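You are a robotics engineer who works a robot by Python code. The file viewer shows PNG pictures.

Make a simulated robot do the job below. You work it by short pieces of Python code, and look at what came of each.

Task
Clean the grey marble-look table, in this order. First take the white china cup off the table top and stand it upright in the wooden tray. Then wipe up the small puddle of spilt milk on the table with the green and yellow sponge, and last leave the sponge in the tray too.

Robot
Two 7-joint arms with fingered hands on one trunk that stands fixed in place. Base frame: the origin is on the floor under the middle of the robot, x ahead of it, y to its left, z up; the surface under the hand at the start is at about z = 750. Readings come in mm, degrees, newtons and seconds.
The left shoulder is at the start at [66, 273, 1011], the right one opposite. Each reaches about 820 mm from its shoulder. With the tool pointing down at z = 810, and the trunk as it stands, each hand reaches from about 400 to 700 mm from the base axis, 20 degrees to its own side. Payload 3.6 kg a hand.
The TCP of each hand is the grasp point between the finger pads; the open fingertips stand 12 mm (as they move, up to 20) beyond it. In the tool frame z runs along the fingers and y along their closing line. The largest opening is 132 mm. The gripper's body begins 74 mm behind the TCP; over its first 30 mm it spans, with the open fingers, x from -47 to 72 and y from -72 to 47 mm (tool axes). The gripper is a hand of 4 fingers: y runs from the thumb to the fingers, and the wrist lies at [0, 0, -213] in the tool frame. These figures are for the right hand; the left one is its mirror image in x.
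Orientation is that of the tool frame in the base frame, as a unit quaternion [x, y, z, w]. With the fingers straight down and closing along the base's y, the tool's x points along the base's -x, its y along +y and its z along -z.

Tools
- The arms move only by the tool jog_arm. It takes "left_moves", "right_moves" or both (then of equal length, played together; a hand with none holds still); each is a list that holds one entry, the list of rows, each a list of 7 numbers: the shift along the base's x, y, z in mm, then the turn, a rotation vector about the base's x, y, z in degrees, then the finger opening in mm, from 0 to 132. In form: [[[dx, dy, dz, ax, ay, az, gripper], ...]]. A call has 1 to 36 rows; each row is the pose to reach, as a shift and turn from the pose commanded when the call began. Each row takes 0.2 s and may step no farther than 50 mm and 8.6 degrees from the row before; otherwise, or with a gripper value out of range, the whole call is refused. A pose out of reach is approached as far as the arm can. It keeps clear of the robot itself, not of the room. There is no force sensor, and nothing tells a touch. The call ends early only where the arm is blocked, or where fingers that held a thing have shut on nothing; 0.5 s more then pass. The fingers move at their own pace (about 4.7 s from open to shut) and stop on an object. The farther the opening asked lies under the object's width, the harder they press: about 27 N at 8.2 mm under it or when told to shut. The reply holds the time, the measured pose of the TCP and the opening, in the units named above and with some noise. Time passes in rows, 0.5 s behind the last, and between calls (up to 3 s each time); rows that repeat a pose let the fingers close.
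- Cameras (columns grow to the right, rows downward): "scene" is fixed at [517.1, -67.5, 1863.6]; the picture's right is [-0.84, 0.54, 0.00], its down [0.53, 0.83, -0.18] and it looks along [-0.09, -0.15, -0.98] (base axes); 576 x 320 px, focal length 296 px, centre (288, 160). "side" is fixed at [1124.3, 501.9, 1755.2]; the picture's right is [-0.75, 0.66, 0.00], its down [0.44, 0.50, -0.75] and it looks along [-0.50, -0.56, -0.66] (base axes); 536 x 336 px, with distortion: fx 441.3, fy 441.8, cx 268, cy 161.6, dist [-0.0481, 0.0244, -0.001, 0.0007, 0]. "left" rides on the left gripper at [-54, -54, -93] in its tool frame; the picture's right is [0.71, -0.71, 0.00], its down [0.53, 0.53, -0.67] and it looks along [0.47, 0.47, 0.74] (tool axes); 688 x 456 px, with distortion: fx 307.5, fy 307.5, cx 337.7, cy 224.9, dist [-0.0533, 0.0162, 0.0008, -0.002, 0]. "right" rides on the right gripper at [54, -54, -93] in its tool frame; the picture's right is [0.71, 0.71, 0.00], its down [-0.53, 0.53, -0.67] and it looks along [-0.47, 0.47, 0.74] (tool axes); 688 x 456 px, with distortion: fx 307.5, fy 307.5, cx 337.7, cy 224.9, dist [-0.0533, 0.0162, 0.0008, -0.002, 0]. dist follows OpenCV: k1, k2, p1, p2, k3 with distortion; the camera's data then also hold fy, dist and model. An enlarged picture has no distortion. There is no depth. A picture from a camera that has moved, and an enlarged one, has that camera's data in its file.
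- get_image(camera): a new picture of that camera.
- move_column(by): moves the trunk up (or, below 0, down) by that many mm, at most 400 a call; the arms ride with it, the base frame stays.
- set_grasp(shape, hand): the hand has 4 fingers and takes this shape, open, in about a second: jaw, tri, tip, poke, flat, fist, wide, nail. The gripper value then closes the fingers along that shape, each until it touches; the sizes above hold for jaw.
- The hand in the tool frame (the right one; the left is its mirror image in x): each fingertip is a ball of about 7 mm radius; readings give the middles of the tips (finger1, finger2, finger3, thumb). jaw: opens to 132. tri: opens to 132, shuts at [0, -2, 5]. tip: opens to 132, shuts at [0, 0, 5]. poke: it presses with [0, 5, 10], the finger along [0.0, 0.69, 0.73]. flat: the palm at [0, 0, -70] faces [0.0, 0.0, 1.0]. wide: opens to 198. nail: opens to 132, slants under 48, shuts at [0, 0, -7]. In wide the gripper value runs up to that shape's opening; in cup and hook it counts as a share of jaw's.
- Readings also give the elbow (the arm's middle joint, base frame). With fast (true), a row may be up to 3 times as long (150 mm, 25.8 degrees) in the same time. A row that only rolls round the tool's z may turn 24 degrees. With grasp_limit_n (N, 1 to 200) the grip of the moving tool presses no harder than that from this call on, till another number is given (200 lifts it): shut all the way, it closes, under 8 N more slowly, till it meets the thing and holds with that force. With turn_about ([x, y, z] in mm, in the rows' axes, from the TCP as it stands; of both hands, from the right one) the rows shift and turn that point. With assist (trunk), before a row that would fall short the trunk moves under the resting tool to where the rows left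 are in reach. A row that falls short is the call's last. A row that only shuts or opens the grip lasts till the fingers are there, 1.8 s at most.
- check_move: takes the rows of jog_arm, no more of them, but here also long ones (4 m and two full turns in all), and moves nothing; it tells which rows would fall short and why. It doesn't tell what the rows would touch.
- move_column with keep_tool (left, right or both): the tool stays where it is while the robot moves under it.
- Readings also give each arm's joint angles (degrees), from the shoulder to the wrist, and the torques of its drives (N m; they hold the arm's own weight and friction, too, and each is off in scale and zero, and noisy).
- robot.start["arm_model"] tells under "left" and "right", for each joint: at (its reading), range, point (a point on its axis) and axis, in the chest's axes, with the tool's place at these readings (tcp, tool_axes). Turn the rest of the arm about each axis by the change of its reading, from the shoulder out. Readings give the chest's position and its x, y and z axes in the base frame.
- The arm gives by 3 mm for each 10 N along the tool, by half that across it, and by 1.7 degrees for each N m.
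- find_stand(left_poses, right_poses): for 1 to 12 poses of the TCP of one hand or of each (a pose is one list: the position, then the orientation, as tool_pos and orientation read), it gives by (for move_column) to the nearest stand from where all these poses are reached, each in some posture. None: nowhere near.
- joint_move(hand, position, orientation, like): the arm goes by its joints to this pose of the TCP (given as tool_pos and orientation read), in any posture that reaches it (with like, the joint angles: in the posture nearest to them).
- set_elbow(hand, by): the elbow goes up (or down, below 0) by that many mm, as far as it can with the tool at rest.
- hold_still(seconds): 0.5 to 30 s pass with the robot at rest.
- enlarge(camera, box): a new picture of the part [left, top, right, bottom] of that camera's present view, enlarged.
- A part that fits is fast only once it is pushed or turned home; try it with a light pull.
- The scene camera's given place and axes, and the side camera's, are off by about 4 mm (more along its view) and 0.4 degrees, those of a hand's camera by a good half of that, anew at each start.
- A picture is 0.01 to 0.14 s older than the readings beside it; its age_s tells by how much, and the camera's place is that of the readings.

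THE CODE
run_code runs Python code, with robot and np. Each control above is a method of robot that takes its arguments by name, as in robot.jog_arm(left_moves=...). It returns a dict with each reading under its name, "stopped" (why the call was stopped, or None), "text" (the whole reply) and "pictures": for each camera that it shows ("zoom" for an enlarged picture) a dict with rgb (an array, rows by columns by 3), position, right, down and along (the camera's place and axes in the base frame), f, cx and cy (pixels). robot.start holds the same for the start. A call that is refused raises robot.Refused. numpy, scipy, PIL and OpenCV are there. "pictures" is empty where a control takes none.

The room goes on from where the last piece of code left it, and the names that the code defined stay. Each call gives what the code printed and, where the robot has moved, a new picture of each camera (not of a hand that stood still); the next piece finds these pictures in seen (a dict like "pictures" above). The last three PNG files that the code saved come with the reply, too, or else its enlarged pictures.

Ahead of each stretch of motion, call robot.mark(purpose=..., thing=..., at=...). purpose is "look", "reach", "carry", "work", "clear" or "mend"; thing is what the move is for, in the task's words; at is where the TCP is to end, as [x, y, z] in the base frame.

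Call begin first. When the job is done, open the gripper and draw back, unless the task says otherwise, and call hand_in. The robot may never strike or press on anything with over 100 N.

Request:
begin()

```text
The code runs in /workdir/runs/start0.
t: 0.0
left_tool_pos: [348.7, -64.2, 1066.9]
left_orientation: [0.001, 1.0, 0.001, -0.001]
left_grip_width: 132.0
left_shape: jaw
left_fingertips: [[-72.9, 0.0, 4.7], [0.8, 72.4, 5.7], [73.1, 0.2, 5.0], [0.4, -73.2, 4.3]]
left_joint angles: [127.0, 19.0, -56.1, 73.3, -65.3, 111.2, 1.6]
left_joint torques: [10.68, 6.17, 4.88, -1.43, 0.05, -0.07, -0.03]
left_elbow: [328.1, 197.8, 1168.9]
right_tool_pos: [361.8, -459.1, 1008.8]
right_orientation: [0.0, 1.0, 0.0, -0.001]
right_grip_width: 131.7
right_shape: jaw
right_fingertips: [[72.5, 0.0, 4.5], [0.2, 72.3, 5.1], [-72.0, -0.3, 4.4], [0.1, -72.6, 4.9]]
right_joint angles: [74.4, 102.0, -33.5, 104.9, -65.2, 115.3, 122.0]
right_joint torques: [4.6, 8.62, 3.29, -1.02, -0.01, 0.1, -0.18]
right_elbow: [128.6, -569.2, 1087.9]
trunk travel left (down, up): [-261.0, 415.0]
chest position: [27.5, -0.4, 984.1]
chest axes: [[0.9918, 0.0002, -0.1282], [-0.0002, 1.0, 0.0001], [0.1282, 0.0, 0.9918]]
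at 0 s; pictures: scene, right, left, side
```

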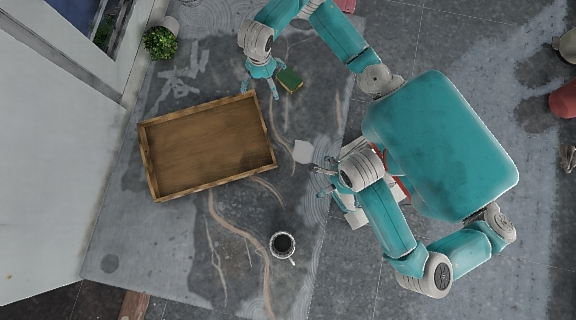

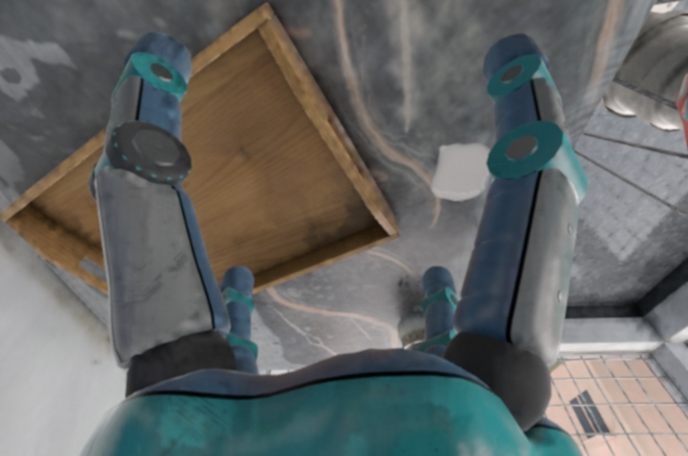

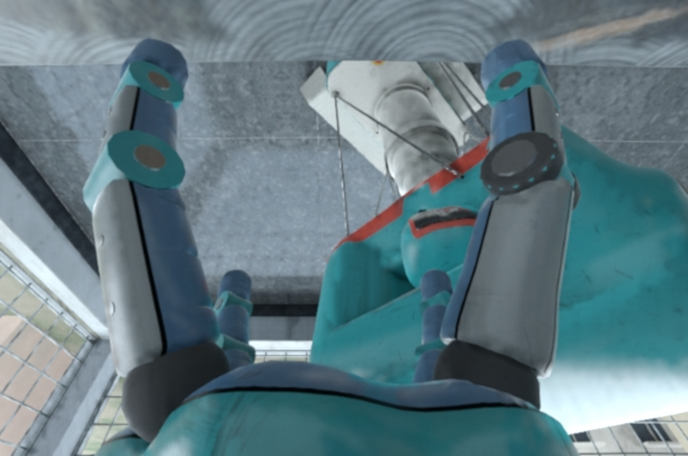

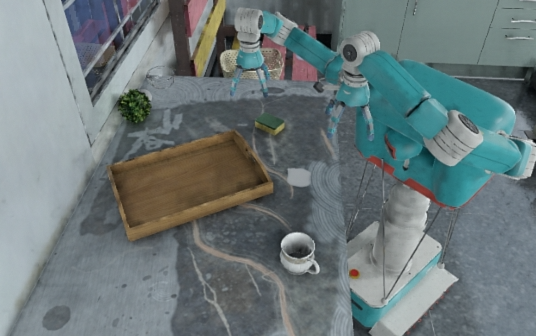

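```python
from PIL import Image
import cv2
print(robot.start.keys())
print(robot.start['arm_model'])
for k,v in robot.start['pictures'].items():
    print(k,{a:(b if a!='rgb' else b.shape) for a,b in v.items()})
Z={}
def zoom(cam,box,name):
    r=robot.enlarge(camera=cam,box=box)
    p=r['pictures']['zoom']
    Z[name]=p
    Image.fromarray(np.asarray(p['rgb']).astype(np.uint8)).save(name+'.png')
    print(name,{a:(b if a!='rgb' else b.shape) for a,b in p.items()})
    return p
zoom('scene',[253,215,323,280],'cup_scene')
zoom('side',[265,220,335,285],'cup_side')
```

```text
dict_keys(['stopped', 'text', 't', 'left_tool_pos', 'left_orientation', 'left_grip_width', 'left_shape', 'left_fingertips', 'left_joint angles', 'left_joint torques', 'left_elbow', 'right_tool_pos', 'right_orientation', 'right_grip_width', 'right_shape', 'right_fingertips', 'right_joint angles', 'right_joint torques', 'right_elbow', 'trunk travel left (down, up)', 'chest position', 'chest axes', 'pictures', 'arm_model'])
{'left': {'at': [126.97, 18.99, -56.13, 73.25, -65.3, 111.17, 1.55], 'range': [[-66.0, 170.0], [-23.0, 147.0], [-147.0, 147.0], [2.0, 144.0], [-164.0, 164.0], [-115.0, 115.0], [-172.0, 172.0]], 'point': [[19.0, 214.6, 1.4], [35.0, 273.2, 32.2], [109.7, 259.4, 86.8], [274.9, 200.1, 220.1], [293.2, 117.8, 267.5], [279.3, -64.7, 337.0], [286.4, -64.7, 282.5]], 'axis': [[0.0002, -0.9554, -0.2955], [-0.602, -0.2361, 0.7628], [-0.7981, 0.1475, -0.5842], [0.514, -0.3392, -0.7879], [0.0711, 0.9322, -0.355], [0.9914, -0.0268, 0.128], [-0.1281, 0.0001, 0.9918]], 'slides': [False, False, False, False, False, False, False], 'tcp': [306.6, -64.8, 125.9], 'tool_axes': [[-0.9918, -0.0002, -0.1281], [-0.0002, 1.0, -0.0001], [0.1281, -0.0001, -0.9918]]}, 'right': {'at': [74.38, 101.97, -33.52, 104.87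, -65.18, 115.27, 121.98], 'range': [[-66.0, 170.0], [-23.0, 147.0], [-147.0, 147.0], [2.0, 144.0], [-164.0, 164.0], [-115.0, 115.0], [-172.0, 172.0]], 'point': [[19.0, -214.5, 1.4], [38.3, -278.2, 15.5], [46.5, -367.9, 40.8], [87.6, -570.2, 117.9], [160.7, -551.3, 178.1], [299.0, -457.3, 280.2], [306.0, -457.4, 225.7]], 'axis': [[-0.0003, -0.9553, 0.2956], [-0.2684, -0.2847, -0.9203], [0.0874, -0.9586, 0.271], [-0.6515, 0.1508, 0.7435], [0.7059, 0.4795, 0.5213], [-0.5257, 0.8479, -0.0682], [0.128, -0.0004, -0.9918]], 'slides': [False, False, False, False, False, False, False], 'tcp': [326.2, -457.4, 69.1], 'tool_axes': [[-0.9918, -0.0006, -0.128], [-0.0005, 1.0, -0.0004], [0.128, -0.0004, -0.9918]]}}
scene {'position': array([ 517.1,  -67.5, 1863.6]), 'right': array([-0.8446,  0.5354,  0.    ]), 'down': array([ 0.527 ,  0.8314, -0.1764]), 'along': array([-0.0944, -0.149 , -0.9843]), 'f': 295.8, 'cx': 288.0, 'cy': 160.0, 'age_s': 0.026, 'rgb': (320, 576, 3)}
right {'position': array([ 307.3, -510.9, 1102.3]), 'right': array([-7.085e-01,  7.057e-01,  7.000e-04]), 'down': array([0.5257, 0.527 , 0.6677]), 'along': array([ 0.4708,  0.4735, -0.7444]), 'f': 307.5, 'cx': 337.7, 'cy': 224.9, 'fy': 307.5, 'dist': array([-0.0533,  0.0162,  0.0008, -0.002 ,  0.    ]), 'model': 'radial', 'age_s': 0.046, 'rgb': (456, 688, 3)}
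left {'position': array([ 403.5, -117.9, 1161.3]), 'right': array([-7.078e-01, -7.064e-01,  2.000e-04]), 'down': array([-0.5246,  0.5258,  0.6696]), 'along': array([-0.4731,  0.4737, -0.7428]), 'f': 307.5, 'cx': 337.7, 'cy': 224.9, 'fy': 307.5, 'dist': array([-0.0533,  0.0162,  0.0008, -0.002 ,  0.    ]), 'model': 'radial', 'age_s': 0.028, 'rgb': (456, 688, 3)}
side {'position': array([1124.3,  501.9, 1755.2]), 'right': array([-0.7518,  0.6594,  0.    ]), 'down': array([ 0.4353,  0.4963, -0.7511]), 'along': array([-0.4953, -0.5647, -0.6602]), 'f': 441.3, 'cx': 268.0, 'cy': 161.6, 'fy': 441.8, 'dist': array([-0.0481,  0.0244, -0.001 ,  0.0007,  0.    ]), 'model': 'radial', 'age_s': 0.021, 'rgb': (336, 536, 3)}
cup_scene {'position': array([ 517.1,  -67.5, 1863.6]), 'right': array([-0.8446,  0.5354,  0.    ]), 'down': array([ 0.527 ,  0.8314, -0.1764]), 'along': array([-0.0944, -0.149 , -0.9843]), 'f': 1456.2, 'cx': 288.0, 'cy': -270.8, 'age_s': 0.026, 'rgb': (320, 576, 3)}
cup_side {'position': array([1124.3,  501.9, 1755.2]), 'right': array([-0.7518,  0.6594,  0.    ]), 'down': array([ 0.4353,  0.4963, -0.7511]), 'along': array([-0.4953, -0.5647, -0.6602]), 'f': 2233.6, 'cx': 105.3, 'cy': -295.5, 'age_s': 0.021, 'rgb': (332, 536, 3)}
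at 0 s; pictures: cup_scene.png, cup_side.png
```

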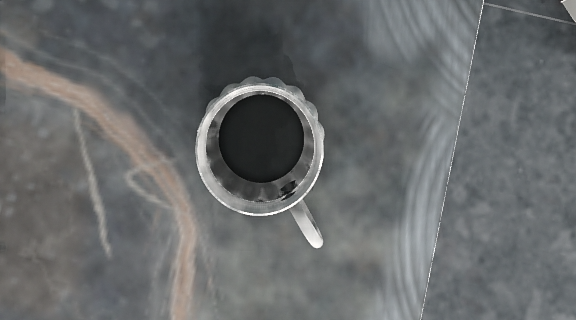

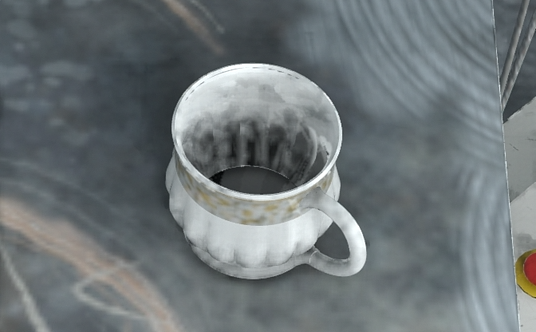

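```python
zoom('scene',[258,55,318,105],'sp_scene')
zoom('side',[240,100,300,148],'sp_side')
zoom('scene',[268,125,338,180],'pud_scene')
```

```text
sp_scene {'position': array([ 517.1,  -67.5, 1863.6]), 'right': array([-0.8446,  0.5354,  0.    ]), 'down': array([ 0.527 ,  0.8314, -0.1764]), 'along': array([-0.0944, -0.149 , -0.9843]), 'f': 1893.1, 'cx': 288.0, 'cy': 672.0, 'age_s': 0.026, 'rgb': (320, 576, 3)}
sp_side {'position': array([1124.3,  501.9, 1755.2]), 'right': array([-0.7518,  0.6594,  0.    ]), 'down': array([ 0.4353,  0.4963, -0.7511]), 'along': array([-0.4953, -0.5647, -0.6602]), 'f': 3050.5, 'cx': 254.2, 'cy': 425.6, 'age_s': 0.021, 'rgb': (332, 536, 3)}
pud_scene {'position': array([ 517.1,  -67.5, 1863.6]), 'right': array([-0.8446,  0.5354,  0.    ]), 'down': array([ 0.527 ,  0.8314, -0.1764]), 'along': array([-0.0944, -0.149 , -0.9843]), 'f': 1721.0, 'cx': 200.7, 'cy': 203.6, 'age_s': 0.026, 'rgb': (320, 576, 3)}
at 0 s; pictures: sp_scene.png, sp_side.png, pud_scene.png
```

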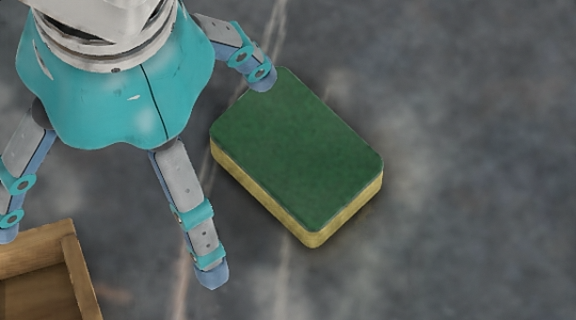

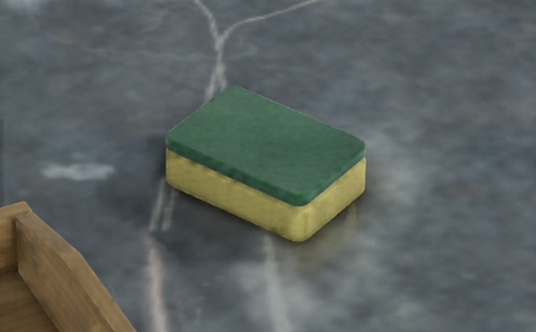

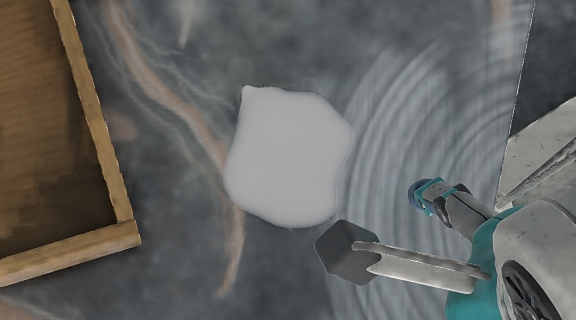

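```python
zoom('scene',[120,80,300,215],'tray_scene')
zoom('side',[95,120,285,250],'tray_side')
zoom('side',[260,150,335,200],'pud_side')
```

```text
tray_scene {'position': array([ 517.1,  -67.5, 1863.6]), 'right': array([-0.8446,  0.5354,  0.    ]), 'down': array([ 0.527 ,  0.8314, -0.1764]), 'along': array([-0.0944, -0.149 , -0.9843]), 'f': 701.1, 'cx': 472.9, 'cy': 189.6, 'age_s': 0.026, 'rgb': (320, 576, 3)}
tray_side {'position': array([1124.3,  501.9, 1755.2]), 'right': array([-0.7518,  0.6594,  0.    ]), 'down': array([ 0.4353,  0.4963, -0.7511]), 'along': array([-0.4953, -0.5647, -0.6602]), 'f': 1117.5, 'cx': 467.5, 'cy': 105.7, 'age_s': 0.021, 'rgb': (332, 536, 3)}
pud_side {'position': array([1124.3,  501.9, 1755.2]), 'right': array([-0.7518,  0.6594,  0.    ]), 'down': array([ 0.4353,  0.4963, -0.7511]), 'along': array([-0.4953, -0.5647, -0.6602]), 'f': 2929.2, 'cx': 71.8, 'cy': 76.8, 'age_s': 0.021, 'rgb': (332, 536, 3)}
at 0 s; pictures: tray_scene.png, tray_side.png, pud_side.png
```

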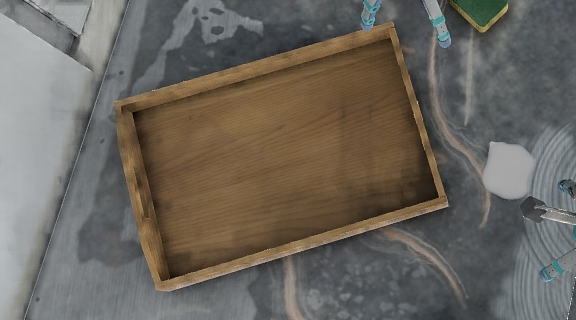

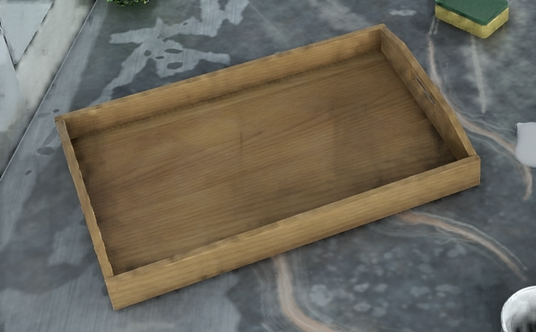

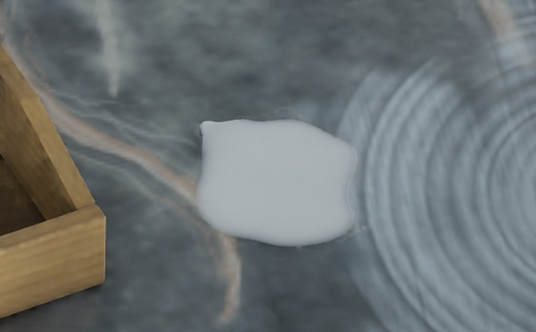

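```python
np.set_printoptions(precision=1,suppress=True)
def ray(p,uv):
    fx=p['f'];fy=p.get('fy',fx)
    if 'dist' in p:
        K=np.array([[fx,0,p['cx']],[0,fy,p['cy']],[0,0,1.]])
        x,y=cv2.undistortPoints(np.array([[uv]],float),K,np.array(p['dist'],float))[0,0]
    else:
        x=(uv[0]-p['cx'])/fx;y=(uv[1]-p['cy'])/fy
    d=np.array(p['right'])*x+np.array(p['down'])*y+np.array(p['along'])
    return np.array(p['position'],float),d/np.linalg.norm(d)
def onz(p,uv,z):
    o,d=ray(p,uv);return o+d*(z-o[2])/d[2]
def tri(*pu):
    A=np.zeros((3,3));b=np.zeros(3);rs=[]
    for p,uv in pu:
        o,d=ray(p,uv);M=np.eye(3)-np.outer(d,d);A+=M;b+=M@o;rs.append((o,M))
    X=np.linalg.solve(A,b)
    return X,[round(float(np.linalg.norm(M@(X-o))),1) for o,M in rs]
def proj(p,X):
    X=np.atleast_2d(X)-np.array(p['position'])
    c=np.stack([X@np.array(p['right']),X@np.array(p['down']),X@np.array(p['along'])],1)
    fx=p['f'];fy=p.get('fy',fx)
    K=np.array([[fx,0,p['cx']],[0,fy,p['cy']],[0,0,1.]])
    uv,_=cv2.projectPoints(c,np.zeros(3),np.zeros(3),K,np.array(p.get('dist',np.zeros(5)),float))
    return uv[:,0]
S=robot.start['pictures']
print('puddle tip',tri((Z['pud_scene'],(246,87)),(Z['pud_side'],(204,123))), tri((Z['pud_scene'],(246,87)),(Z['pud_side'],(204,123)),(S['right'],(441,146))))
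print('vein end',tri((Z['pud_scene'],(222,295)),(Z['pud_side'],(222,321))))
print('tray corners')
for a,b,c in [((393,23),(384,24),(268,3)),((447,198),(479,156),(399,234)),((158,288),(107,280),None),((115,101),(56,117),(0,215))]:
    L=[(Z['tray_scene'],a),(Z['tray_side'],b)]
    print(tri(*L), tri(*L,(S['right'],c)) if c else None)
print('tray bottom corner',tri((Z['pud_scene'],(141,245)),(Z['pud_side'],(105,283))))
print('sponge')
for a,b in [((313,233),(303,197)),((384,165),(368,145)),((208,132),(163,138)),((280,64),(235,83))]:
    print(tri((Z['sp_scene'],a),(Z['sp_side'],b)))
print('sp bottom',tri((Z['sp_scene'],(313,249)),(Z['sp_side'],(300,242))))
print('cup rim',tri((Z['cup_scene'],(260,150)),(Z['cup_side'],(257,131))))
print('handle',tri((Z['cup_scene'],(318,245)),(Z['cup_side'],(362,245))))
for uv in [(246,87),(312,93),(352,130),(335,215),(300,228),(250,212),(224,183),(238,125)]:
    print(onz(Z['pud_scene'],uv,750))
print('edge',onz(Z['pud_scene'],(533,10),750),onz(Z['cup_scene'],(420,318),750))
```

```text
puddle tip (array([ 342.7, -286.7,  749.7]), [0.1, 0.1]) (array([ 342.6, -287.5,  748.3]), [0.7, 0.7, 1.1])
vein end (array([ 431.6, -178.3,  749.8]), [0.9, 0.9])
tray corners
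(array([ 377.2, -529.7,  795. ]), [0.0, 0.0]) (array([ 373.1, -532.8,  789.1]), [3.3, 2.3, 4.1])
(array([ 455.3, -239.5,  794.7]), [0.2, 0.2]) (array([ 454.8, -240.5,  792.5]), [0.8, 0.9, 0.7])
(array([ 896.4, -356. ,  800.8]), [1.6, 1.6]) None
(array([ 816.8, -652.9,  794.9]), [0.6, 0.6]) (array([ 816.6, -652.9,  793.3]), [1.5, 0.9, 2.0])
tray bottom corner (array([ 458.1, -233.5,  751.2]), [0.0, 0.0])
sponge
(array([ 255.8, -450.3,  783.4]), [0.7, 0.7])
(array([ 194.6, -465.7,  779.3]), [0.6, 0.6])
(array([ 274.8, -541.4,  780.9]), [0.1, 0.1])
(array([ 213.2, -554.4,  782.1]), [1.0, 1.0])
sp bottom (array([ 253.9, -453.5,  750.4]), [0.1, 0.1])
cup rim (array([591.2,  13.1, 830.8]), [0.3, 0.3])
handle (array([592. ,  89.6, 814.2]), [0.2, 0.2])
[ 342.6 -286.5  750. ]
[ 307.8 -259.6  750. ]
[ 299.1 -224.2  750. ]
[ 339.9 -182.4  750. ]
[ 364.  -187.5  750. ]
[ 386. -214.  750.]
[ 390.  -239.5  750. ]
[ 361.1 -267.5  750. ]
edge [ 151.4 -228.2  750. ] [561.5 181.1 750. ]
at 0 s; pictures: none, as the robot has not moved
```

```python
zoom('side',[315,70,395,150],'lh_side')
zoom('side',[215,40,285,105],'rh_side')
for uv in [(196,150),(324,150),(260,85),(260,215),(262,77),(205,110),(325,130)]:
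    print(uv,onz(Z['cup_scene'],uv,831),onz(Z['cup_scene'],uv,780))
for uv in [(172,125),(342,135),(255,63),(258,199)]:
    print(uv,onz(Z['cup_side'],uv,831))
def overlay(p,curves,name,scale=2):
    im=cv2.resize(np.asarray(p['rgb']).astype(np.uint8),None,fx=scale,fy=scale,interpolation=cv2.INTER_CUBIC)
    cols=[(255,0,0),(0,255,0),(0,120,255),(255,255,0),(255,0,255),(0,255,255)]
    for i,c in enumerate(curves):
        uv=proj(p,c)*scale
        for q in uv: cv2.circle(im,(int(round(q[0])),int(round(q[1]))),1,cols[i%6],-1)
    Image.fromarray(im).save(name)
def circ(c,r,z,n=72):
    t=np.linspace(0,2*np.pi,n);return np.stack([c[0]+r*np.cos(t),c[1]+r*np.sin(t),np.full(n,z)],1)
cc=(591.2,13.1)
overlay(Z['cup_side'],[circ(cc,45,831),circ(cc,41,808),circ(cc,47,778),circ(cc,35,750)],'ov.png')
```

```text
lh_side {'position': array([1124.3,  501.9, 1755.2]), 'right': array([-0.8,  0.7,  0. ]), 'down': array([ 0.4,  0.5, -0.8]), 'along': array([-0.5, -0.6, -0.7]), 'f': 1824.4, 'cx': -93.0, 'cy': 379.6, 'age_s': 0.021, 'rgb': (332, 536, 3)}
rh_side {'position': array([1124.3,  501.9, 1755.2]), 'right': array([-0.8,  0.7,  0. ]), 'down': array([ 0.4,  0.5, -0.8]), 'along': array([-0.5, -0.6, -0.7]), 'f': 2242.4, 'cx': 359.8, 'cy': 619.1, 'age_s': 0.021, 'rgb': (332, 536, 3)}
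(196, 150) [628.1 -10.2 831. ] [633.5  -7.4 780. ]
(324, 150) [554.   36.7 831. ] [555.8  41.9 780. ]
(260, 85) [568.  -23.4 831. ] [570.5 -21.3 780. ]
(260, 215) [613.8  49.4 831. ] [618.5  55.1 780. ]
(262, 77) [563.9 -27.2 831. ] [566.2 -25.3 780. ]
(205, 110) [608.8 -29.5 831. ] [613.4 -27.6 780. ]
(325, 130) [546.3  25.9 831. ] [547.7  30.5 780. ]
(172, 125) [621.8 -18.7 831. ]
(342, 135) [560.5  43.6 831. ]
(255, 63) [561.1 -19.9 831. ]
(258, 199) [620.7  43.7 831. ]
at 0 s; pictures: lh_side.png, rh_side.png, ov.png
```

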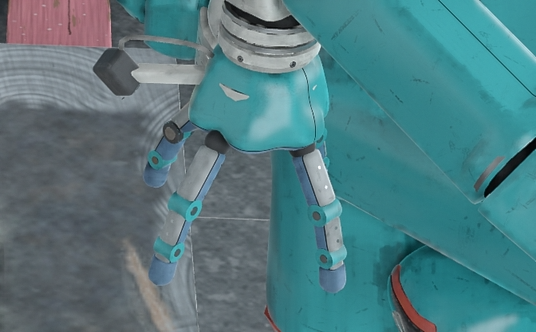

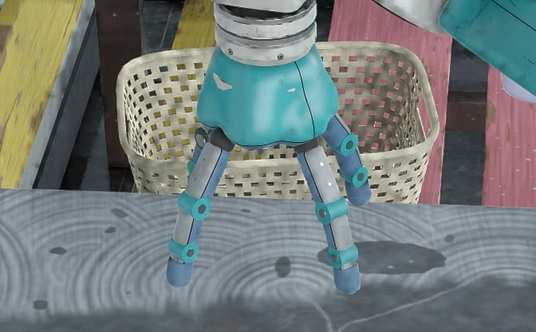

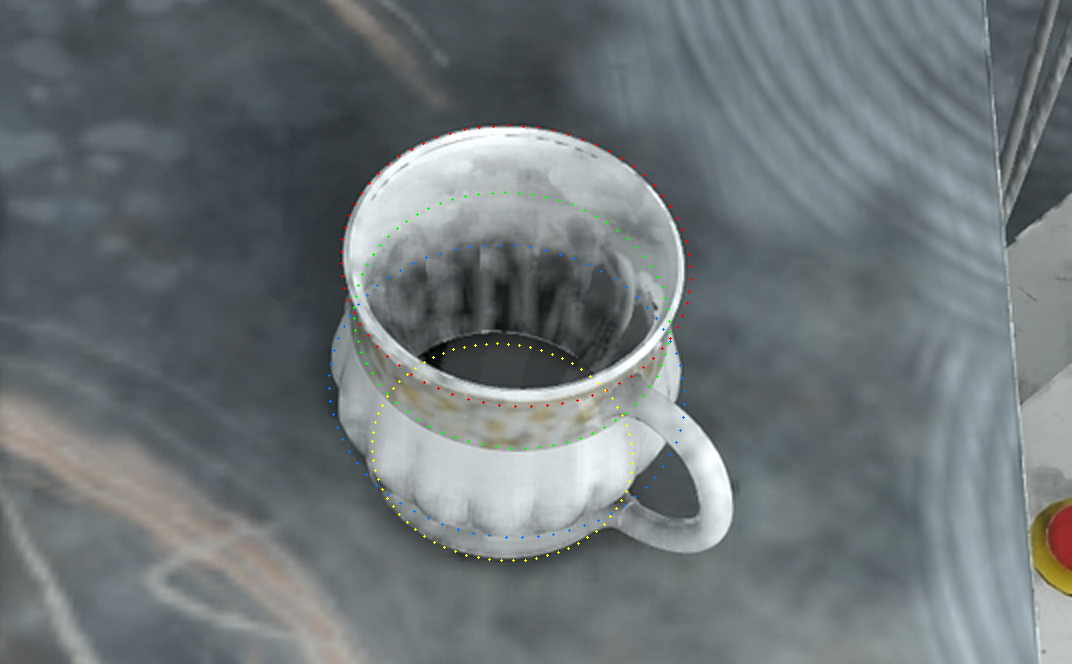

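```python
from scipy.spatial.transform import Rotation as R
R0=R.from_quat([0,1,0,0])
def quat(yaw): return (R.from_euler('z',yaw,degrees=True)*R0).as_quat().tolist()
def P(x,y,z,yaw): return [x,y,z]+quat(yaw)
def fs(**k):
    try:
        r=robot.find_stand(**k);print(r['text'])
    except Exception as e: print('ERR',e)
for yaw in (45,-45):
    print('yaw',yaw)
    fs(right_poses=[P(591,13,813,yaw)])
    fs(right_poses=[P(591,13,813,yaw),P(591,13,900,yaw),P(560,-370,900,yaw),P(560,-370,820,yaw)])
    fs(left_poses=[P(591,13,813,yaw)])
    fs(left_poses=[P(591,13,813,yaw),P(591,13,900,yaw),P(530,-340,900,yaw),P(530,-340,820,yaw)])
fs(right_poses=[P(235,-503,772,12),P(345,-232,770,12),P(470,-470,790,12)])
```

```text
yaw 45
by: None
by: None
by: None
by: None
yaw -45
by: None
by: None
by: None
by: None
by: 0.0
at 0 s; pictures: scene, side
```

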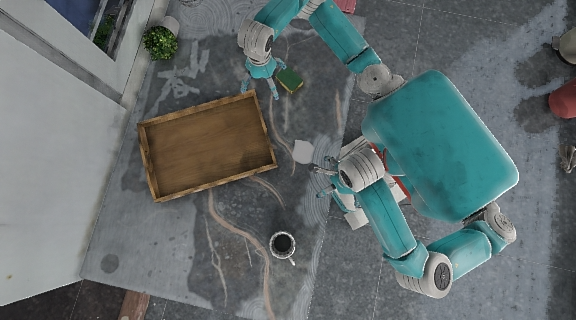

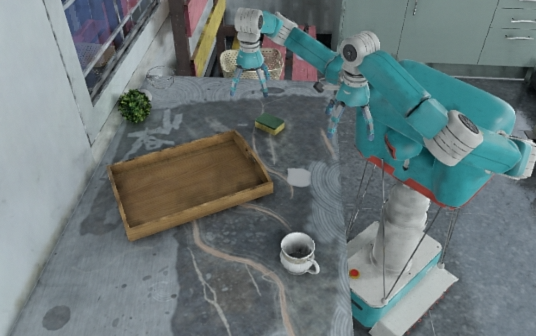

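```python
from scipy.optimize import least_squares
AM=robot.start['arm_model']
st=robot.start
def fk(hand,q,chest=None):
    m=AM[hand];T=np.eye(4);pts=[]
    for i in range(7):
        ax=np.array(m['axis'][i]);ax/=np.linalg.norm(ax);p=np.array(m['point'][i])
        pts.append(T[:3,:3]@p+T[:3,3])
        Rm=R.from_rotvec(ax*np.radians(q[i]-m['at'][i])).as_matrix()
        Ti=np.eye(4);Ti[:3,:3]=Rm;Ti[:3,3]=p-Rm@p
        T=T@Ti
    tcp=T[:3,:3]@np.array(m['tcp'])+T[:3,3];Rt=T[:3,:3]@np.array(m['tool_axes']).T
    c=chest or st
    C=np.array(c['chest axes']).T;o=np.array(c['chest position'])
    return C@tcp+o,R.from_matrix(C@Rt),np.array(pts)@C.T+o
def ik(hand,pos,rot,q0,chest=None,w=0.02):
    rg=np.array(AM[hand]['range'])
    q0=np.clip(q0,rg[:,0]+.5,rg[:,1]-.5)
    def f(q):
        p,r,_=fk(hand,q,chest)
        return np.r_[p-pos,np.degrees((r*rot.inv()).as_rotvec())*5,w*(q-q0)]
    s=least_squares(f,q0,bounds=(rg[:,0],rg[:,1]))
    return s.x,np.linalg.norm(s.fun[:6])
for h in ('left','right'):
    p,r,pts=fk(h,st[h+'_joint angles']);print(p,st[h+'_tool_pos']);print(pts)
    for yaw in (45,-45):
        print(h,yaw,ik(h,np.array([591,13,813.]),R.from_quat(quat(yaw)),np.array(st[h+'_joint angles'])))
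def row(hand,pos,rot,g,base=None):
    b=base or (np.array(st[hand+'_tool_pos']),R.from_quat(st[hand+'_orientation']))
    return list(np.array(pos)-b[0])+list(np.degrees((rot*b[1].inv()).as_rotvec()))+[g]
print(robot.check_move(left_moves=[[row('left',[591,13,900],R.from_quat(quat(45)),132),row('left',[591,13,813],R.from_quat(quat(45)),132)]])['text'])
print(robot.check_move(right_moves=[[row('right',[591,13,900],R.from_quat(quat(45)),132),row('right',[591,13,813],R.from_quat(quat(45)),132)]],left_moves=[[[0,450,0,0,0,0,132]]*2])['text'])
```

```text
[ 347.5  -65.  1069.9] [348.7, -64.2, 1066.9]
[[  46.5  214.2  983.1]
 [  66.3  272.8 1011.6]
 [ 147.3  259.  1056.2]
 [ 328.2  199.8 1167.3]
 [ 352.4  117.5 1212. ]
 [ 347.3  -65.  1282.8]
 [ 347.4  -65.  1227.8]]
left 45 (array([102.7,  13. , -76.4,  39.5, -84.8,  90.4,   2.1]), np.float64(0.011762286277047463))
left -45 (array([102.4,  12.9, -75.3,  39.4, -85.8,  90.8, -87.9]), np.float64(0.03088106750366011))
[ 359.8 -457.8 1011. ] [361.8, -459.1, 1008.8]
[[  46.6 -214.9  983. ]
 [  67.5 -278.6  994.5]
 [  78.9 -368.3 1018.6]
 [ 129.5 -570.6 1089.8]
 [ 209.6 -551.6 1140.2]
 [ 359.8 -457.5 1223.8]
 [ 359.8 -457.7 1168.9]]
right 45 (array([102.4,   4.3, -65.6,  27.2, -95.7,  93.6,  88. ]), np.float64(0.09645385344976408))
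right -45 (array([ 115.3,    3.3, -122.1,   26.9,  -36.3,   80.4,  172. ]), np.float64(0.1017061275439574))
every row is in reach
left fingertips at the last pose, as now bent (base frame): [[642.0, 64.0, 810.0], [538.0, 64.0, 810.0], [539.0, -39.0, 810.0], [642.0, -39.0, 810.0]]
right hand would fall short: row 1 (row 1: the arm would meet the robot's body; short by 8.0 mm and 1.0 degrees; another posture of the arm reaches the last pose; with assist the robot looks for a place from which the rows are in reach)
left fingertips at the last pose, as now bent (base frame): [[421.0, 385.0, 1064.0], [348.0, 458.0, 1064.0], [275.0, 385.0, 1064.0], [348.0, 312.0, 1064.0]]
right fingertips at the last pose, as now bent (base frame): [[538.0, -36.0, 809.0], [538.0, 66.0, 809.0], [640.0, 66.0, 809.0], [641.0, -37.0, 809.0]]
at 0 s; pictures: scene, side
```

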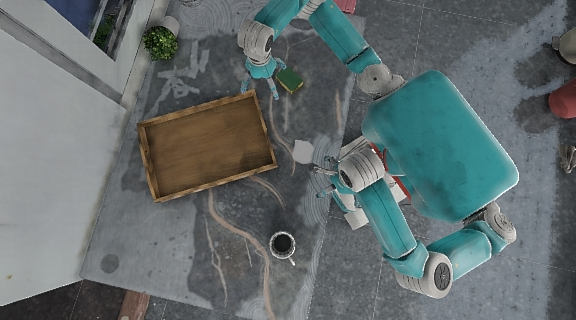

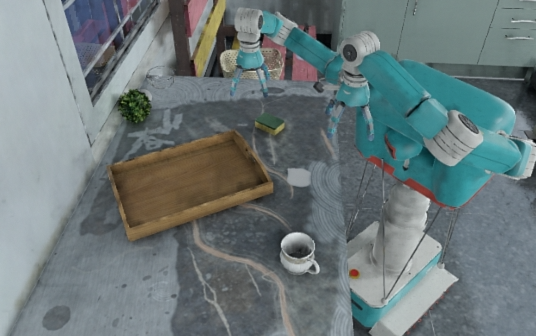

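```python
from scipy.interpolate import PchipInterpolator
CMD={h:(np.array(st[h+'_tool_pos'],float),R.from_quat(st[h+'_orientation'])) for h in ('left','right')}
def rot(yaw,lean=0,az=0):
    # lean: fingers point outward toward azimuth az
    ax=np.array([np.sin(np.radians(az)),-np.cos(np.radians(az)),0])
    return R.from_rotvec(ax*np.radians(lean))*R.from_euler('z',yaw,degrees=True)*R0
def path(hand,wps,n,g0,base=None,ease=True):
    """wps: list of (pos,rot,grip); smooth curve, eased in time"""
    b=base or CMD[hand]
    K=np.array([[0]*6+[g0]]+[row(hand,p,r,g,b) for p,r,g in wps],float)
    d=np.linalg.norm(np.diff(K[:,:3],axis=0),axis=1)+3*np.linalg.norm(np.diff(K[:,3:6],axis=0),axis=1)+1e-3
    s=np.r_[0,np.cumsum(d)];s/=s[-1]
    f=PchipInterpolator(s,K)
    t=(np.arange(n)+.5)/n
    v=np.minimum(1,np.minimum(t,1-t)/0.25+0.08) if ease else np.ones(n)
    u=np.cumsum(v)/v.sum()
    rows=f(np.clip(u,0,1));rows[:,6]=np.clip(rows[:,6],0,132)
    return rows
def steps(rows):
    a=np.vstack([np.zeros(7),rows]);return np.linalg.norm(np.diff(a[:,:3],axis=0),axis=1).max(),np.linalg.norm(np.diff(a[:,3:6],axis=0),axis=1).max()
for lean in (0,4,7):
    r=rot(45,lean,28)
    rr=path('right',[([520,-170,935],rot(32,lean*.6,28),132),([591,13,872],r,132)],18,132)
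    ll=path('left',[([335,245,1040],rot(0),132)],13,132);ll=np.vstack([ll]+[ll[-1]]*5)
    ext=[row('right',p,r,132,CMD['right']) for p in ([591,13,813],[591,10,840],[580,-60,885],[560,-370,885],[560,-370,820])]
    print(lean,steps(rr),steps(ll))
    print(robot.check_move(right_moves=[rr.tolist()+ext],left_moves=[ll.tolist()+[ll[-1].tolist()]*5])['text'])
```

```text
0 (np.float64(40.341471776126596), np.float64(3.7951914154744917)) (np.float64(30.31155738547985), np.float64(0.01936518050404835))
every row is in reach
left fingertips at the last pose, as now bent (base frame): [[407.0, 245.0, 1037.0], [334.0, 317.0, 1037.0], [261.0, 244.0, 1037.0], [334.0, 171.0, 1037.0]]
right fingertips at the last pose, as now bent (base frame): [[507.0, -419.0, 816.0], [507.0, -317.0, 816.0], [609.0, -317.0, 816.0], [610.0, -420.0, 816.0]]
4 (np.float64(40.32756561367679), np.float64(3.806184179889322)) (np.float64(30.31155738547985), np.float64(0.01936518050404835))
every row is in reach
left fingertips at the last pose, as now bent (base frame): [[407.0, 245.0, 1037.0], [334.0, 317.0, 1037.0], [261.0, 244.0, 1037.0], [334.0, 171.0, 1037.0]]
right fingertips at the last pose, as now bent (base frame): [[508.0, -419.0, 811.0], [508.0, -317.0, 815.0], [609.0, -317.0, 821.0], [610.0, -420.0, 818.0]]
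7 (np.float64(40.29752703828366), np.float64(3.8276085355395595)) (np.float64(30.31155738547985), np.float64(0.01936518050404835))
every row is in reach
left fingertips at the last pose, as now bent (base frame): [[407.0, 245.0, 1037.0], [334.0, 317.0, 1037.0], [261.0, 244.0, 1037.0], [334.0, 171.0, 1037.0]]
right fingertips at the last pose, as now bent (base frame): [[508.0, -419.0, 808.0], [508.0, -317.0, 813.0], [609.0, -317.0, 825.0], [610.0, -420.0, 819.0]]
at 0 s; pictures: scene, side
```

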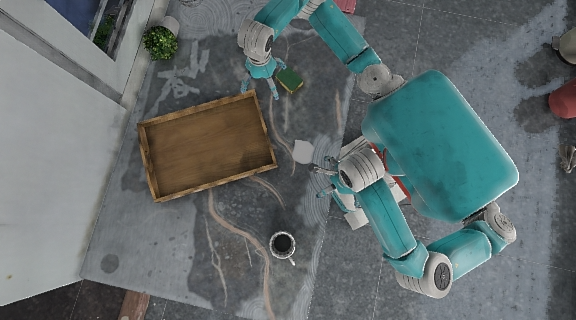

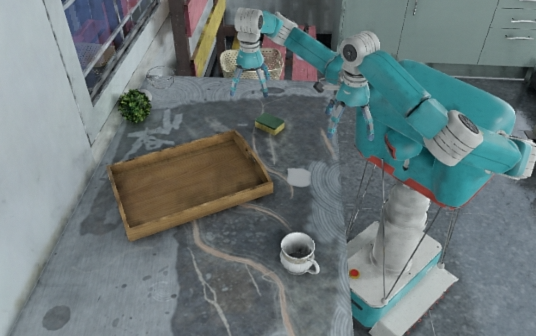

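```python
LAST=None
def go(right=None,left=None,**k):
    global LAST
    a={}
    if right is not None: a['right_moves']=[np.asarray(right).tolist()]
    if left is not None: a['left_moves']=[np.asarray(left).tolist()]
    r=robot.jog_arm(**a,**k);LAST=r
    for h,rows in (('right',right),('left',left)):
        if rows is not None:
            e=np.asarray(rows)[-1]
            CMD[h]=(CMD[h][0]+e[:3],R.from_rotvec(np.radians(e[3:6]))*CMD[h][1])
    print(r['text'])
    return r
r=rot(45)
rr=path('right',[([520,-170,935],rot(32),132),([591,13,872],r,132)],18,132)
ll=path('left',[([335,245,1040],rot(0),132)],13,132);ll=np.vstack([ll]+[ll[-1]]*5)
robot.mark(purpose='reach',thing='white china cup',at=[591,13,813])
_=go(rr,ll)
```

```text
t: 4.7
left_tool_pos: [335.1, 243.9, 1041.4]
left_orientation: [0.001, 1.0, 0.001, -0.001]
left_grip_width: 132.0
left_shape: jaw
left_fingertips: [[-72.9, 0.0, 4.7], [0.8, 72.4, 5.7], [73.1, 0.2, 5.0], [0.4, -73.2, 4.3]]
left_joint angles: [117.1, 78.3, -62.2, 116.9, -50.1, 107.3, -16.5]
left_joint torques: [8.16, 0.06, 4.43, -2.87, 0.09, 0.0, 0.04]
left_elbow: [232.1, 494.5, 1155.2]
right_tool_pos: [589.0, 11.1, 874.7]
right_orientation: [-0.381, 0.924, 0.002, 0.0]
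right_grip_width: 131.7
right_shape: jaw
right_fingertips: [[72.5, 0.0, 4.5], [0.2, 72.3, 5.1], [-72.0, -0.3, 4.4], [0.1, -72.6, 4.9]]
right_joint angles: [110.5, 5.9, -73.9, 24.5, -83.2, 96.5, 86.8]
right_joint torques: [11.37, 8.1, 1.7, -0.16, 0.01, 0.16, -0.25]
right_elbow: [355.2, -156.0, 1051.2]
left joints allow a turn about the tool's z of: [160.0, -200.0]
right joints allow a turn about the tool's z of: [80.0, -260.0]
trunk travel left (down, up): [-261.0, 415.0]
chest position: [27.3, -0.6, 983.7]
chest axes: [[0.9918, 0.0001, -0.1277], [-0.0001, 1.0, 0.0001], [0.1277, 0.0, 0.9918]]
at 5 s; pictures: scene, right, left, side
```

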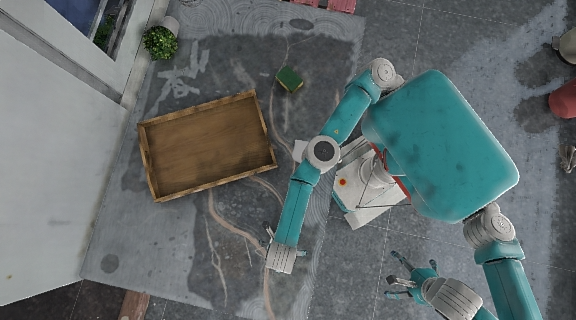

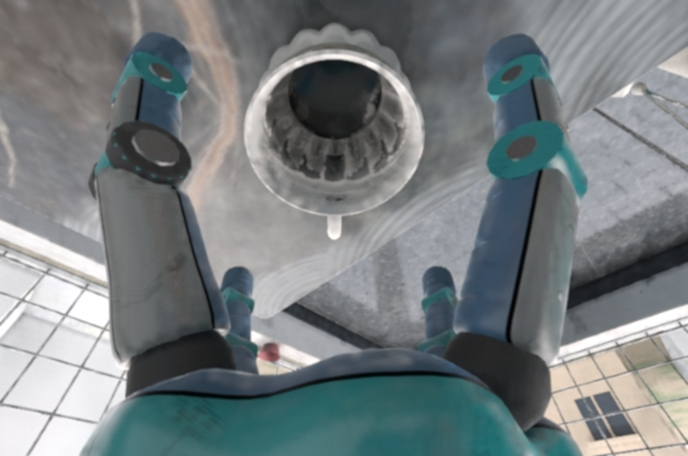

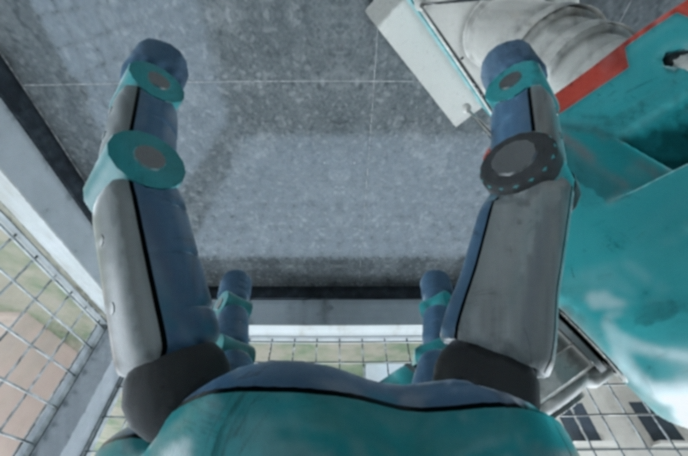

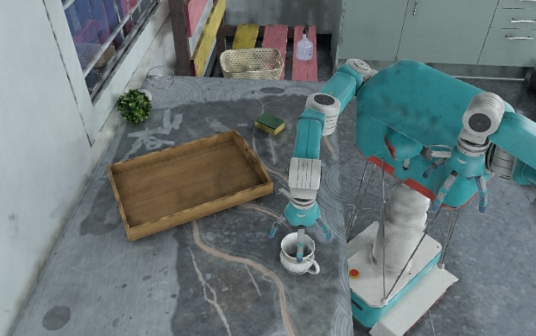

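```python
p=seen['right'];PH1=p
for z in (827,831,835):
    pts=np.array([onz(p,uv,z) for uv in [(245,135),(424,135),(335,48),(335,215),(270,74),(399,74),(272,192),(397,192)]])
    s=least_squares(lambda c:np.hypot(pts[:,0]-c[0],pts[:,1]-c[1])-c[2],[590,13,44]);print(z,s.x,s.fun)
overlay(p,[circ(cc,44,831),circ(cc,41,808),circ(cc,46,778),circ(cc,35,750)],'ov.png')
zoom('side',[255,195,345,285],'cup_side2')
```

```text
827 [588.6   9.6  44.5] [-0.3 -0.2  0.3  0.  -0.2  0.1  0.3 -0.1]
831 [588.5   7.4  43.2] [-0.3 -0.2  0.3  0.  -0.2  0.1  0.3 -0.1]
835 [588.5   5.3  41.9] [-0.3 -0.2  0.3  0.  -0.2  0.1  0.3 -0.1]
cup_side2 {'position': array([1124.3,  501.9, 1755.2]), 'right': array([-0.8,  0.7,  0. ]), 'down': array([ 0.4,  0.5, -0.8]), 'along': array([-0.5, -0.6, -0.7]), 'f': 1617.0, 'cx': 150.0, 'cy': -122.5, 'age_s': 0.042, 'rgb': (332, 536, 3)}
at 5 s; pictures: ov.png, cup_side2.png
```

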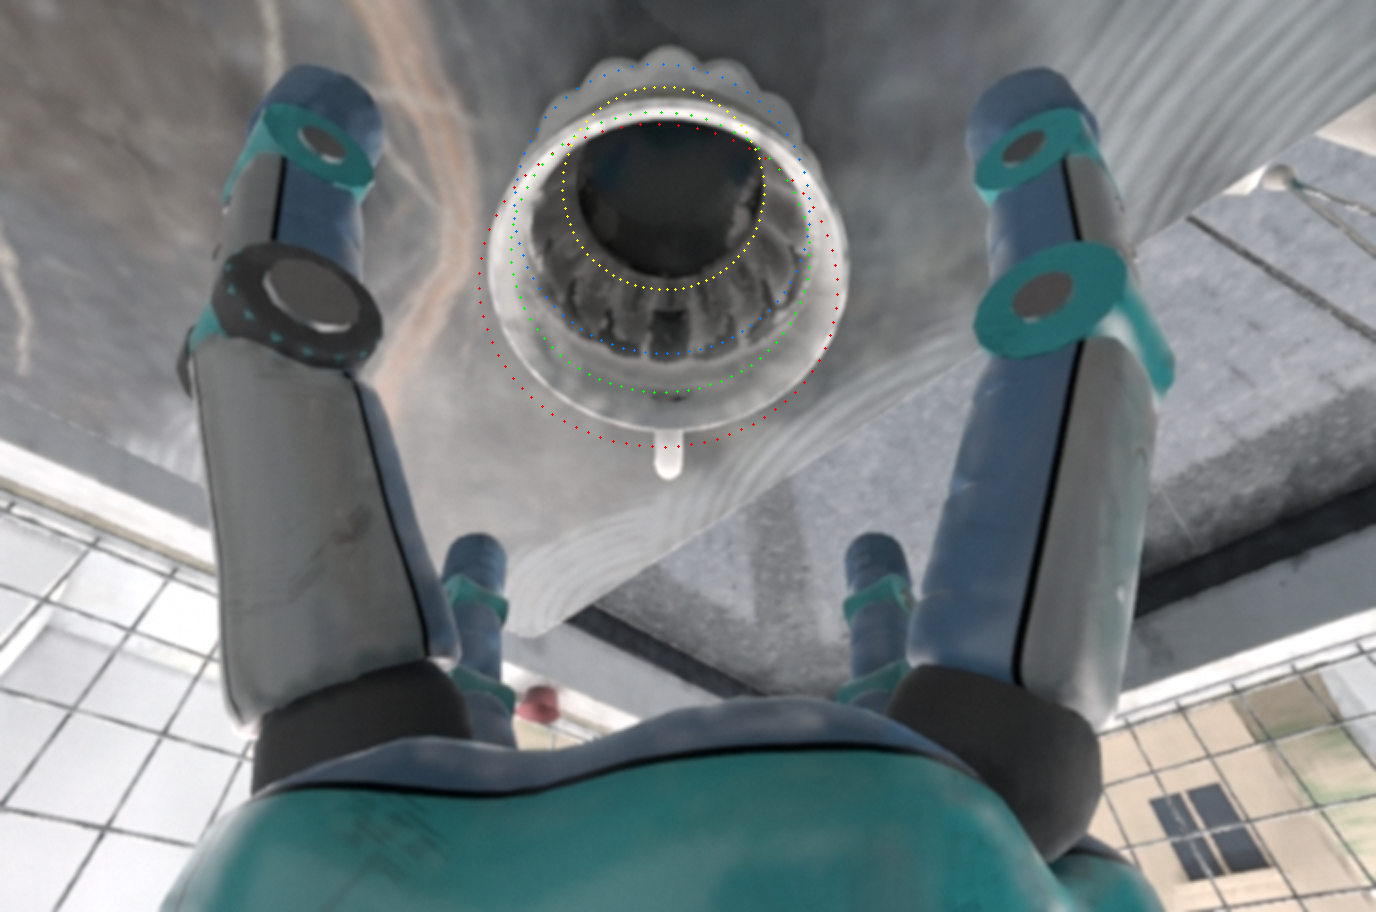

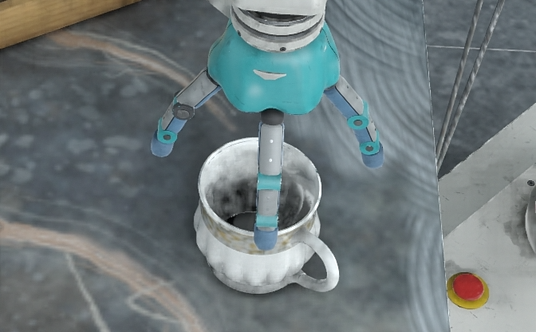

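```python
CMD['right']=(np.array([589.0,11.1,874.7]),CMD['right'][1])
rr=path('right',[([589,9.5,811],rot(45),112)],6,132)
cl=rr[-1].copy();cl[6]=60
rr=np.vstack([rr,cl])
robot.mark(purpose='reach',thing='white china cup',at=[589,9.5,811])
_=go(rr,grasp_limit_n=16)
```

```text
t: 7.5
left_tool_pos: [335.2, 244.0, 1041.3]
left_orientation: [0.001, 1.0, 0.001, -0.001]
left_grip_width: 132.0
left_shape: jaw
left_fingertips: [[-72.9, 0.0, 4.7], [0.8, 72.4, 5.7], [73.1, 0.2, 5.0], [0.4, -73.2, 4.3]]
left_joint angles: [117.1, 78.3, -62.2, 116.9, -50.1, 107.3, -16.5]
left_joint torques: [8.02, 0.49, 4.31, -2.42, 0.05, -0.07, -0.03]
left_elbow: [232.1, 494.5, 1155.2]
right_tool_pos: [587.0, 11.3, 811.0]
right_orientation: [-0.381, 0.924, 0.002, 0.0]
right_grip_width: 76.0
right_shape: jaw
right_fingertips: [[43.8, -0.2, 4.8], [-0.2, 43.6, 5.1], [-45.6, -0.3, 5.2], [-0.5, -45.3, 5.0]]
right_joint angles: [103.9, 7.7, -75.9, 32.7, -85.0, 90.5, 91.0]
right_joint torques: [11.21, 7.64, 2.27, -0.29, -0.04, 0.16, -0.24]
right_elbow: [365.1, -175.9, 1019.5]
right joints allow a turn about the tool's z of: [80.0, -260.0]
trunk travel left (down, up): [-261.0, 415.0]
chest position: [27.4, -0.5, 983.7]
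chest axes: [[0.9918, 0.0, -0.1278], [-0.0001, 1.0, -0.0001], [0.1278, 0.0001, 0.9918]]
at 8 s; pictures: scene, right, side
```

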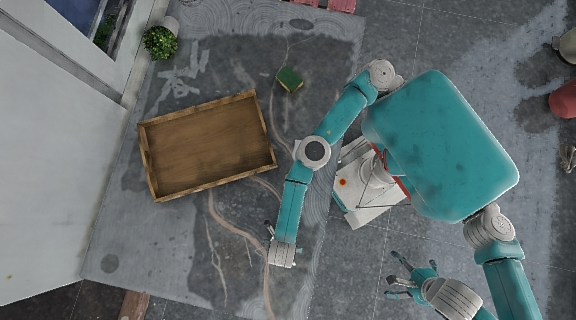

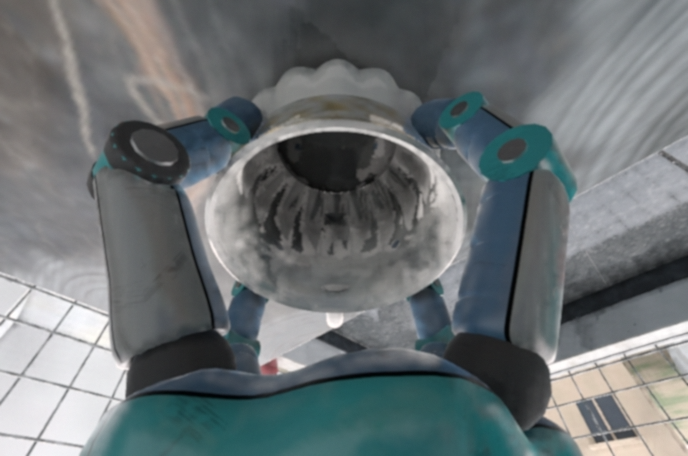

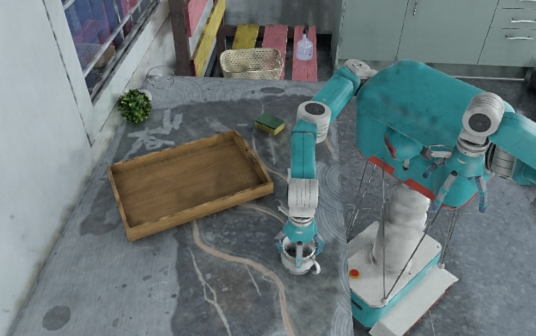

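```python
zoom('side',[210,120,280,170],'tc_side')
zoom('scene',[225,82,290,135],'tc_scene')
zoom('side',[98,150,168,200],'tc2_side')
```

```text
tc_side {'position': array([1124.3,  501.9, 1755.2]), 'right': array([-0.8,  0.7,  0. ]), 'down': array([ 0.4,  0.5, -0.8]), 'along': array([-0.5, -0.6, -0.7]), 'f': 2929.2, 'cx': 420.6, 'cy': 276.0, 'age_s': 0.031, 'rgb': (332, 536, 3)}
tc_scene {'position': array([ 517.1,  -67.5, 1863.6]), 'right': array([-0.8,  0.5,  0. ]), 'down': array([ 0.5,  0.8, -0.2]), 'along': array([-0.1, -0.1, -1. ]), 'f': 1785.9, 'cx': 472.2, 'cy': 470.9, 'age_s': 0.036, 'rgb': (320, 576, 3)}
tc2_side {'position': array([1124.3,  501.9, 1755.2]), 'right': array([-0.8,  0.7,  0. ]), 'down': array([ 0.4,  0.5, -0.8]), 'along': array([-0.5, -0.6, -0.7]), 'f': 2909.0, 'cx': 1163.0, 'cy': 76.3, 'age_s': 0.031, 'rgb': (332, 536, 3)}
at 8 s; pictures: tc_side.png, tc_scene.png, tc2_side.png
```

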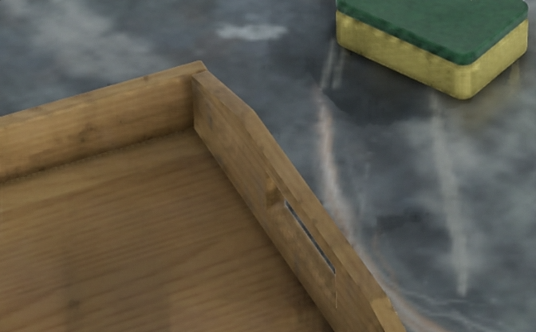

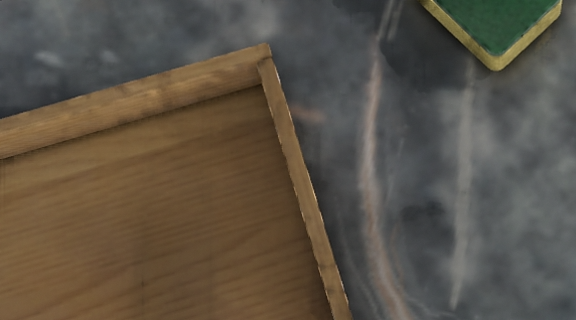

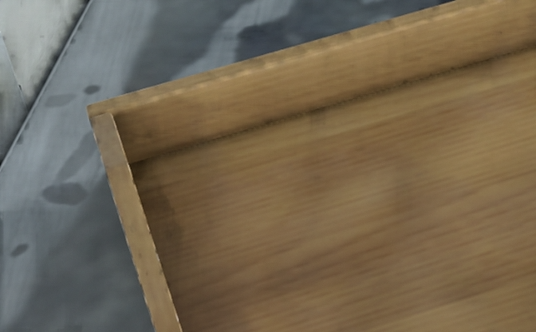

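```python
print('outer top',tri((Z['tc_scene'],(268,43)),(Z['tc_side'],(201,61))))
print('inner top',tri((Z['tc_scene'],(259,60)),(Z['tc_side'],(192,75))))
print('inner bottom',tri((Z['tc_scene'],(259,85)),(Z['tc_side'],(194,127))))
print('sponge bottom',tri((Z['tc_scene'],(496,71)),(Z['tc_side'],(463,99))))
for z in (752,756,760):
    a=[onz(Z['tc_scene'],uv,z) for uv in ((259,85),(0,160))];b=[onz(Z['tc_side'],uv,z) for uv in ((194,127),(0,183))]
    v=np.array([.263,.965,0]);print(z,[round(x@v,1) for x in a+b])
print(CMD['right'][0])
rr=path('right',[([587,5,845],rot(45),60),([590,-90,882],rot(38),60),([606,-280,884],rot(22),60),([615,-385,872],rot(13),60),([616,-404,830],rot(12),60)],26,60)
print(steps(rr));print(rr[:,:3]+CMD['right'][0])
print(robot.check_move(right_moves=[rr.tolist()])['text'])
```

```text
outer top (array([ 376. , -532.4,  793.4]), [0.3, 0.3])
inner top (array([ 386.8, -526.1,  793. ]), [0.0, 0.0])
inner bottom (array([ 391. , -523.8,  761.1]), [1.4, 1.4])
sponge bottom (array([ 253.8, -454.3,  750.3]), [0.3, 0.3])
752 [np.float64(-407.4), np.float64(-407.4), np.float64(-412.4), np.float64(-413.4)]
756 [np.float64(-405.7), np.float64(-405.7), np.float64(-407.6), np.float64(-408.6)]
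760 [np.float64(-404.0), np.float64(-404.0), np.float64(-402.9), np.float64(-403.9)]
[589.    9.5 811. ]
(np.float64(27.70985230533655), np.float64(2.257207487188648))
[[ 588.7    9.4  816.1]
 [ 588.     8.6  826.3]
 [ 587.2    6.6  839.5]
 [ 587.     2.4  849.7]
 [ 587.3   -9.   859.7]
 [ 587.9  -29.7  869.7]
 [ 588.7  -56.3  877.5]
 [ 589.7  -82.4  881.6]
 [ 590.7 -104.9  882.3]
 [ 592.2 -127.1  882.8]
 [ 593.9 -149.6  883.1]
 [ 595.8 -172.1  883.4]
 [ 597.9 -194.7  883.6]
 [ 600.1 -217.2  883.8]
 [ 602.3 -239.8  883.9]
 [ 604.4 -262.3  884. ]
 [ 606.4 -284.7  884. ]
 [ 608.6 -308.9  883.3]
 [ 610.8 -333.8  881.5]
 [ 612.9 -357.3  878.6]
 [ 614.4 -375.8  874.9]
 [ 615.2 -387.6  870.4]
 [ 615.6 -395.1  858. ]
 [ 615.8 -399.9  844.5]
 [ 616.  -402.7  834.8]
 [ 616.  -404.   830. ]]
every row is in reach
right fingertips at the last pose, as now bent (base frame): [[572.0, -411.0, 824.0], [606.0, -359.0, 824.0], [659.0, -393.0, 824.0], [625.0, -447.0, 824.0]]
at 8 s; pictures: scene, side
```

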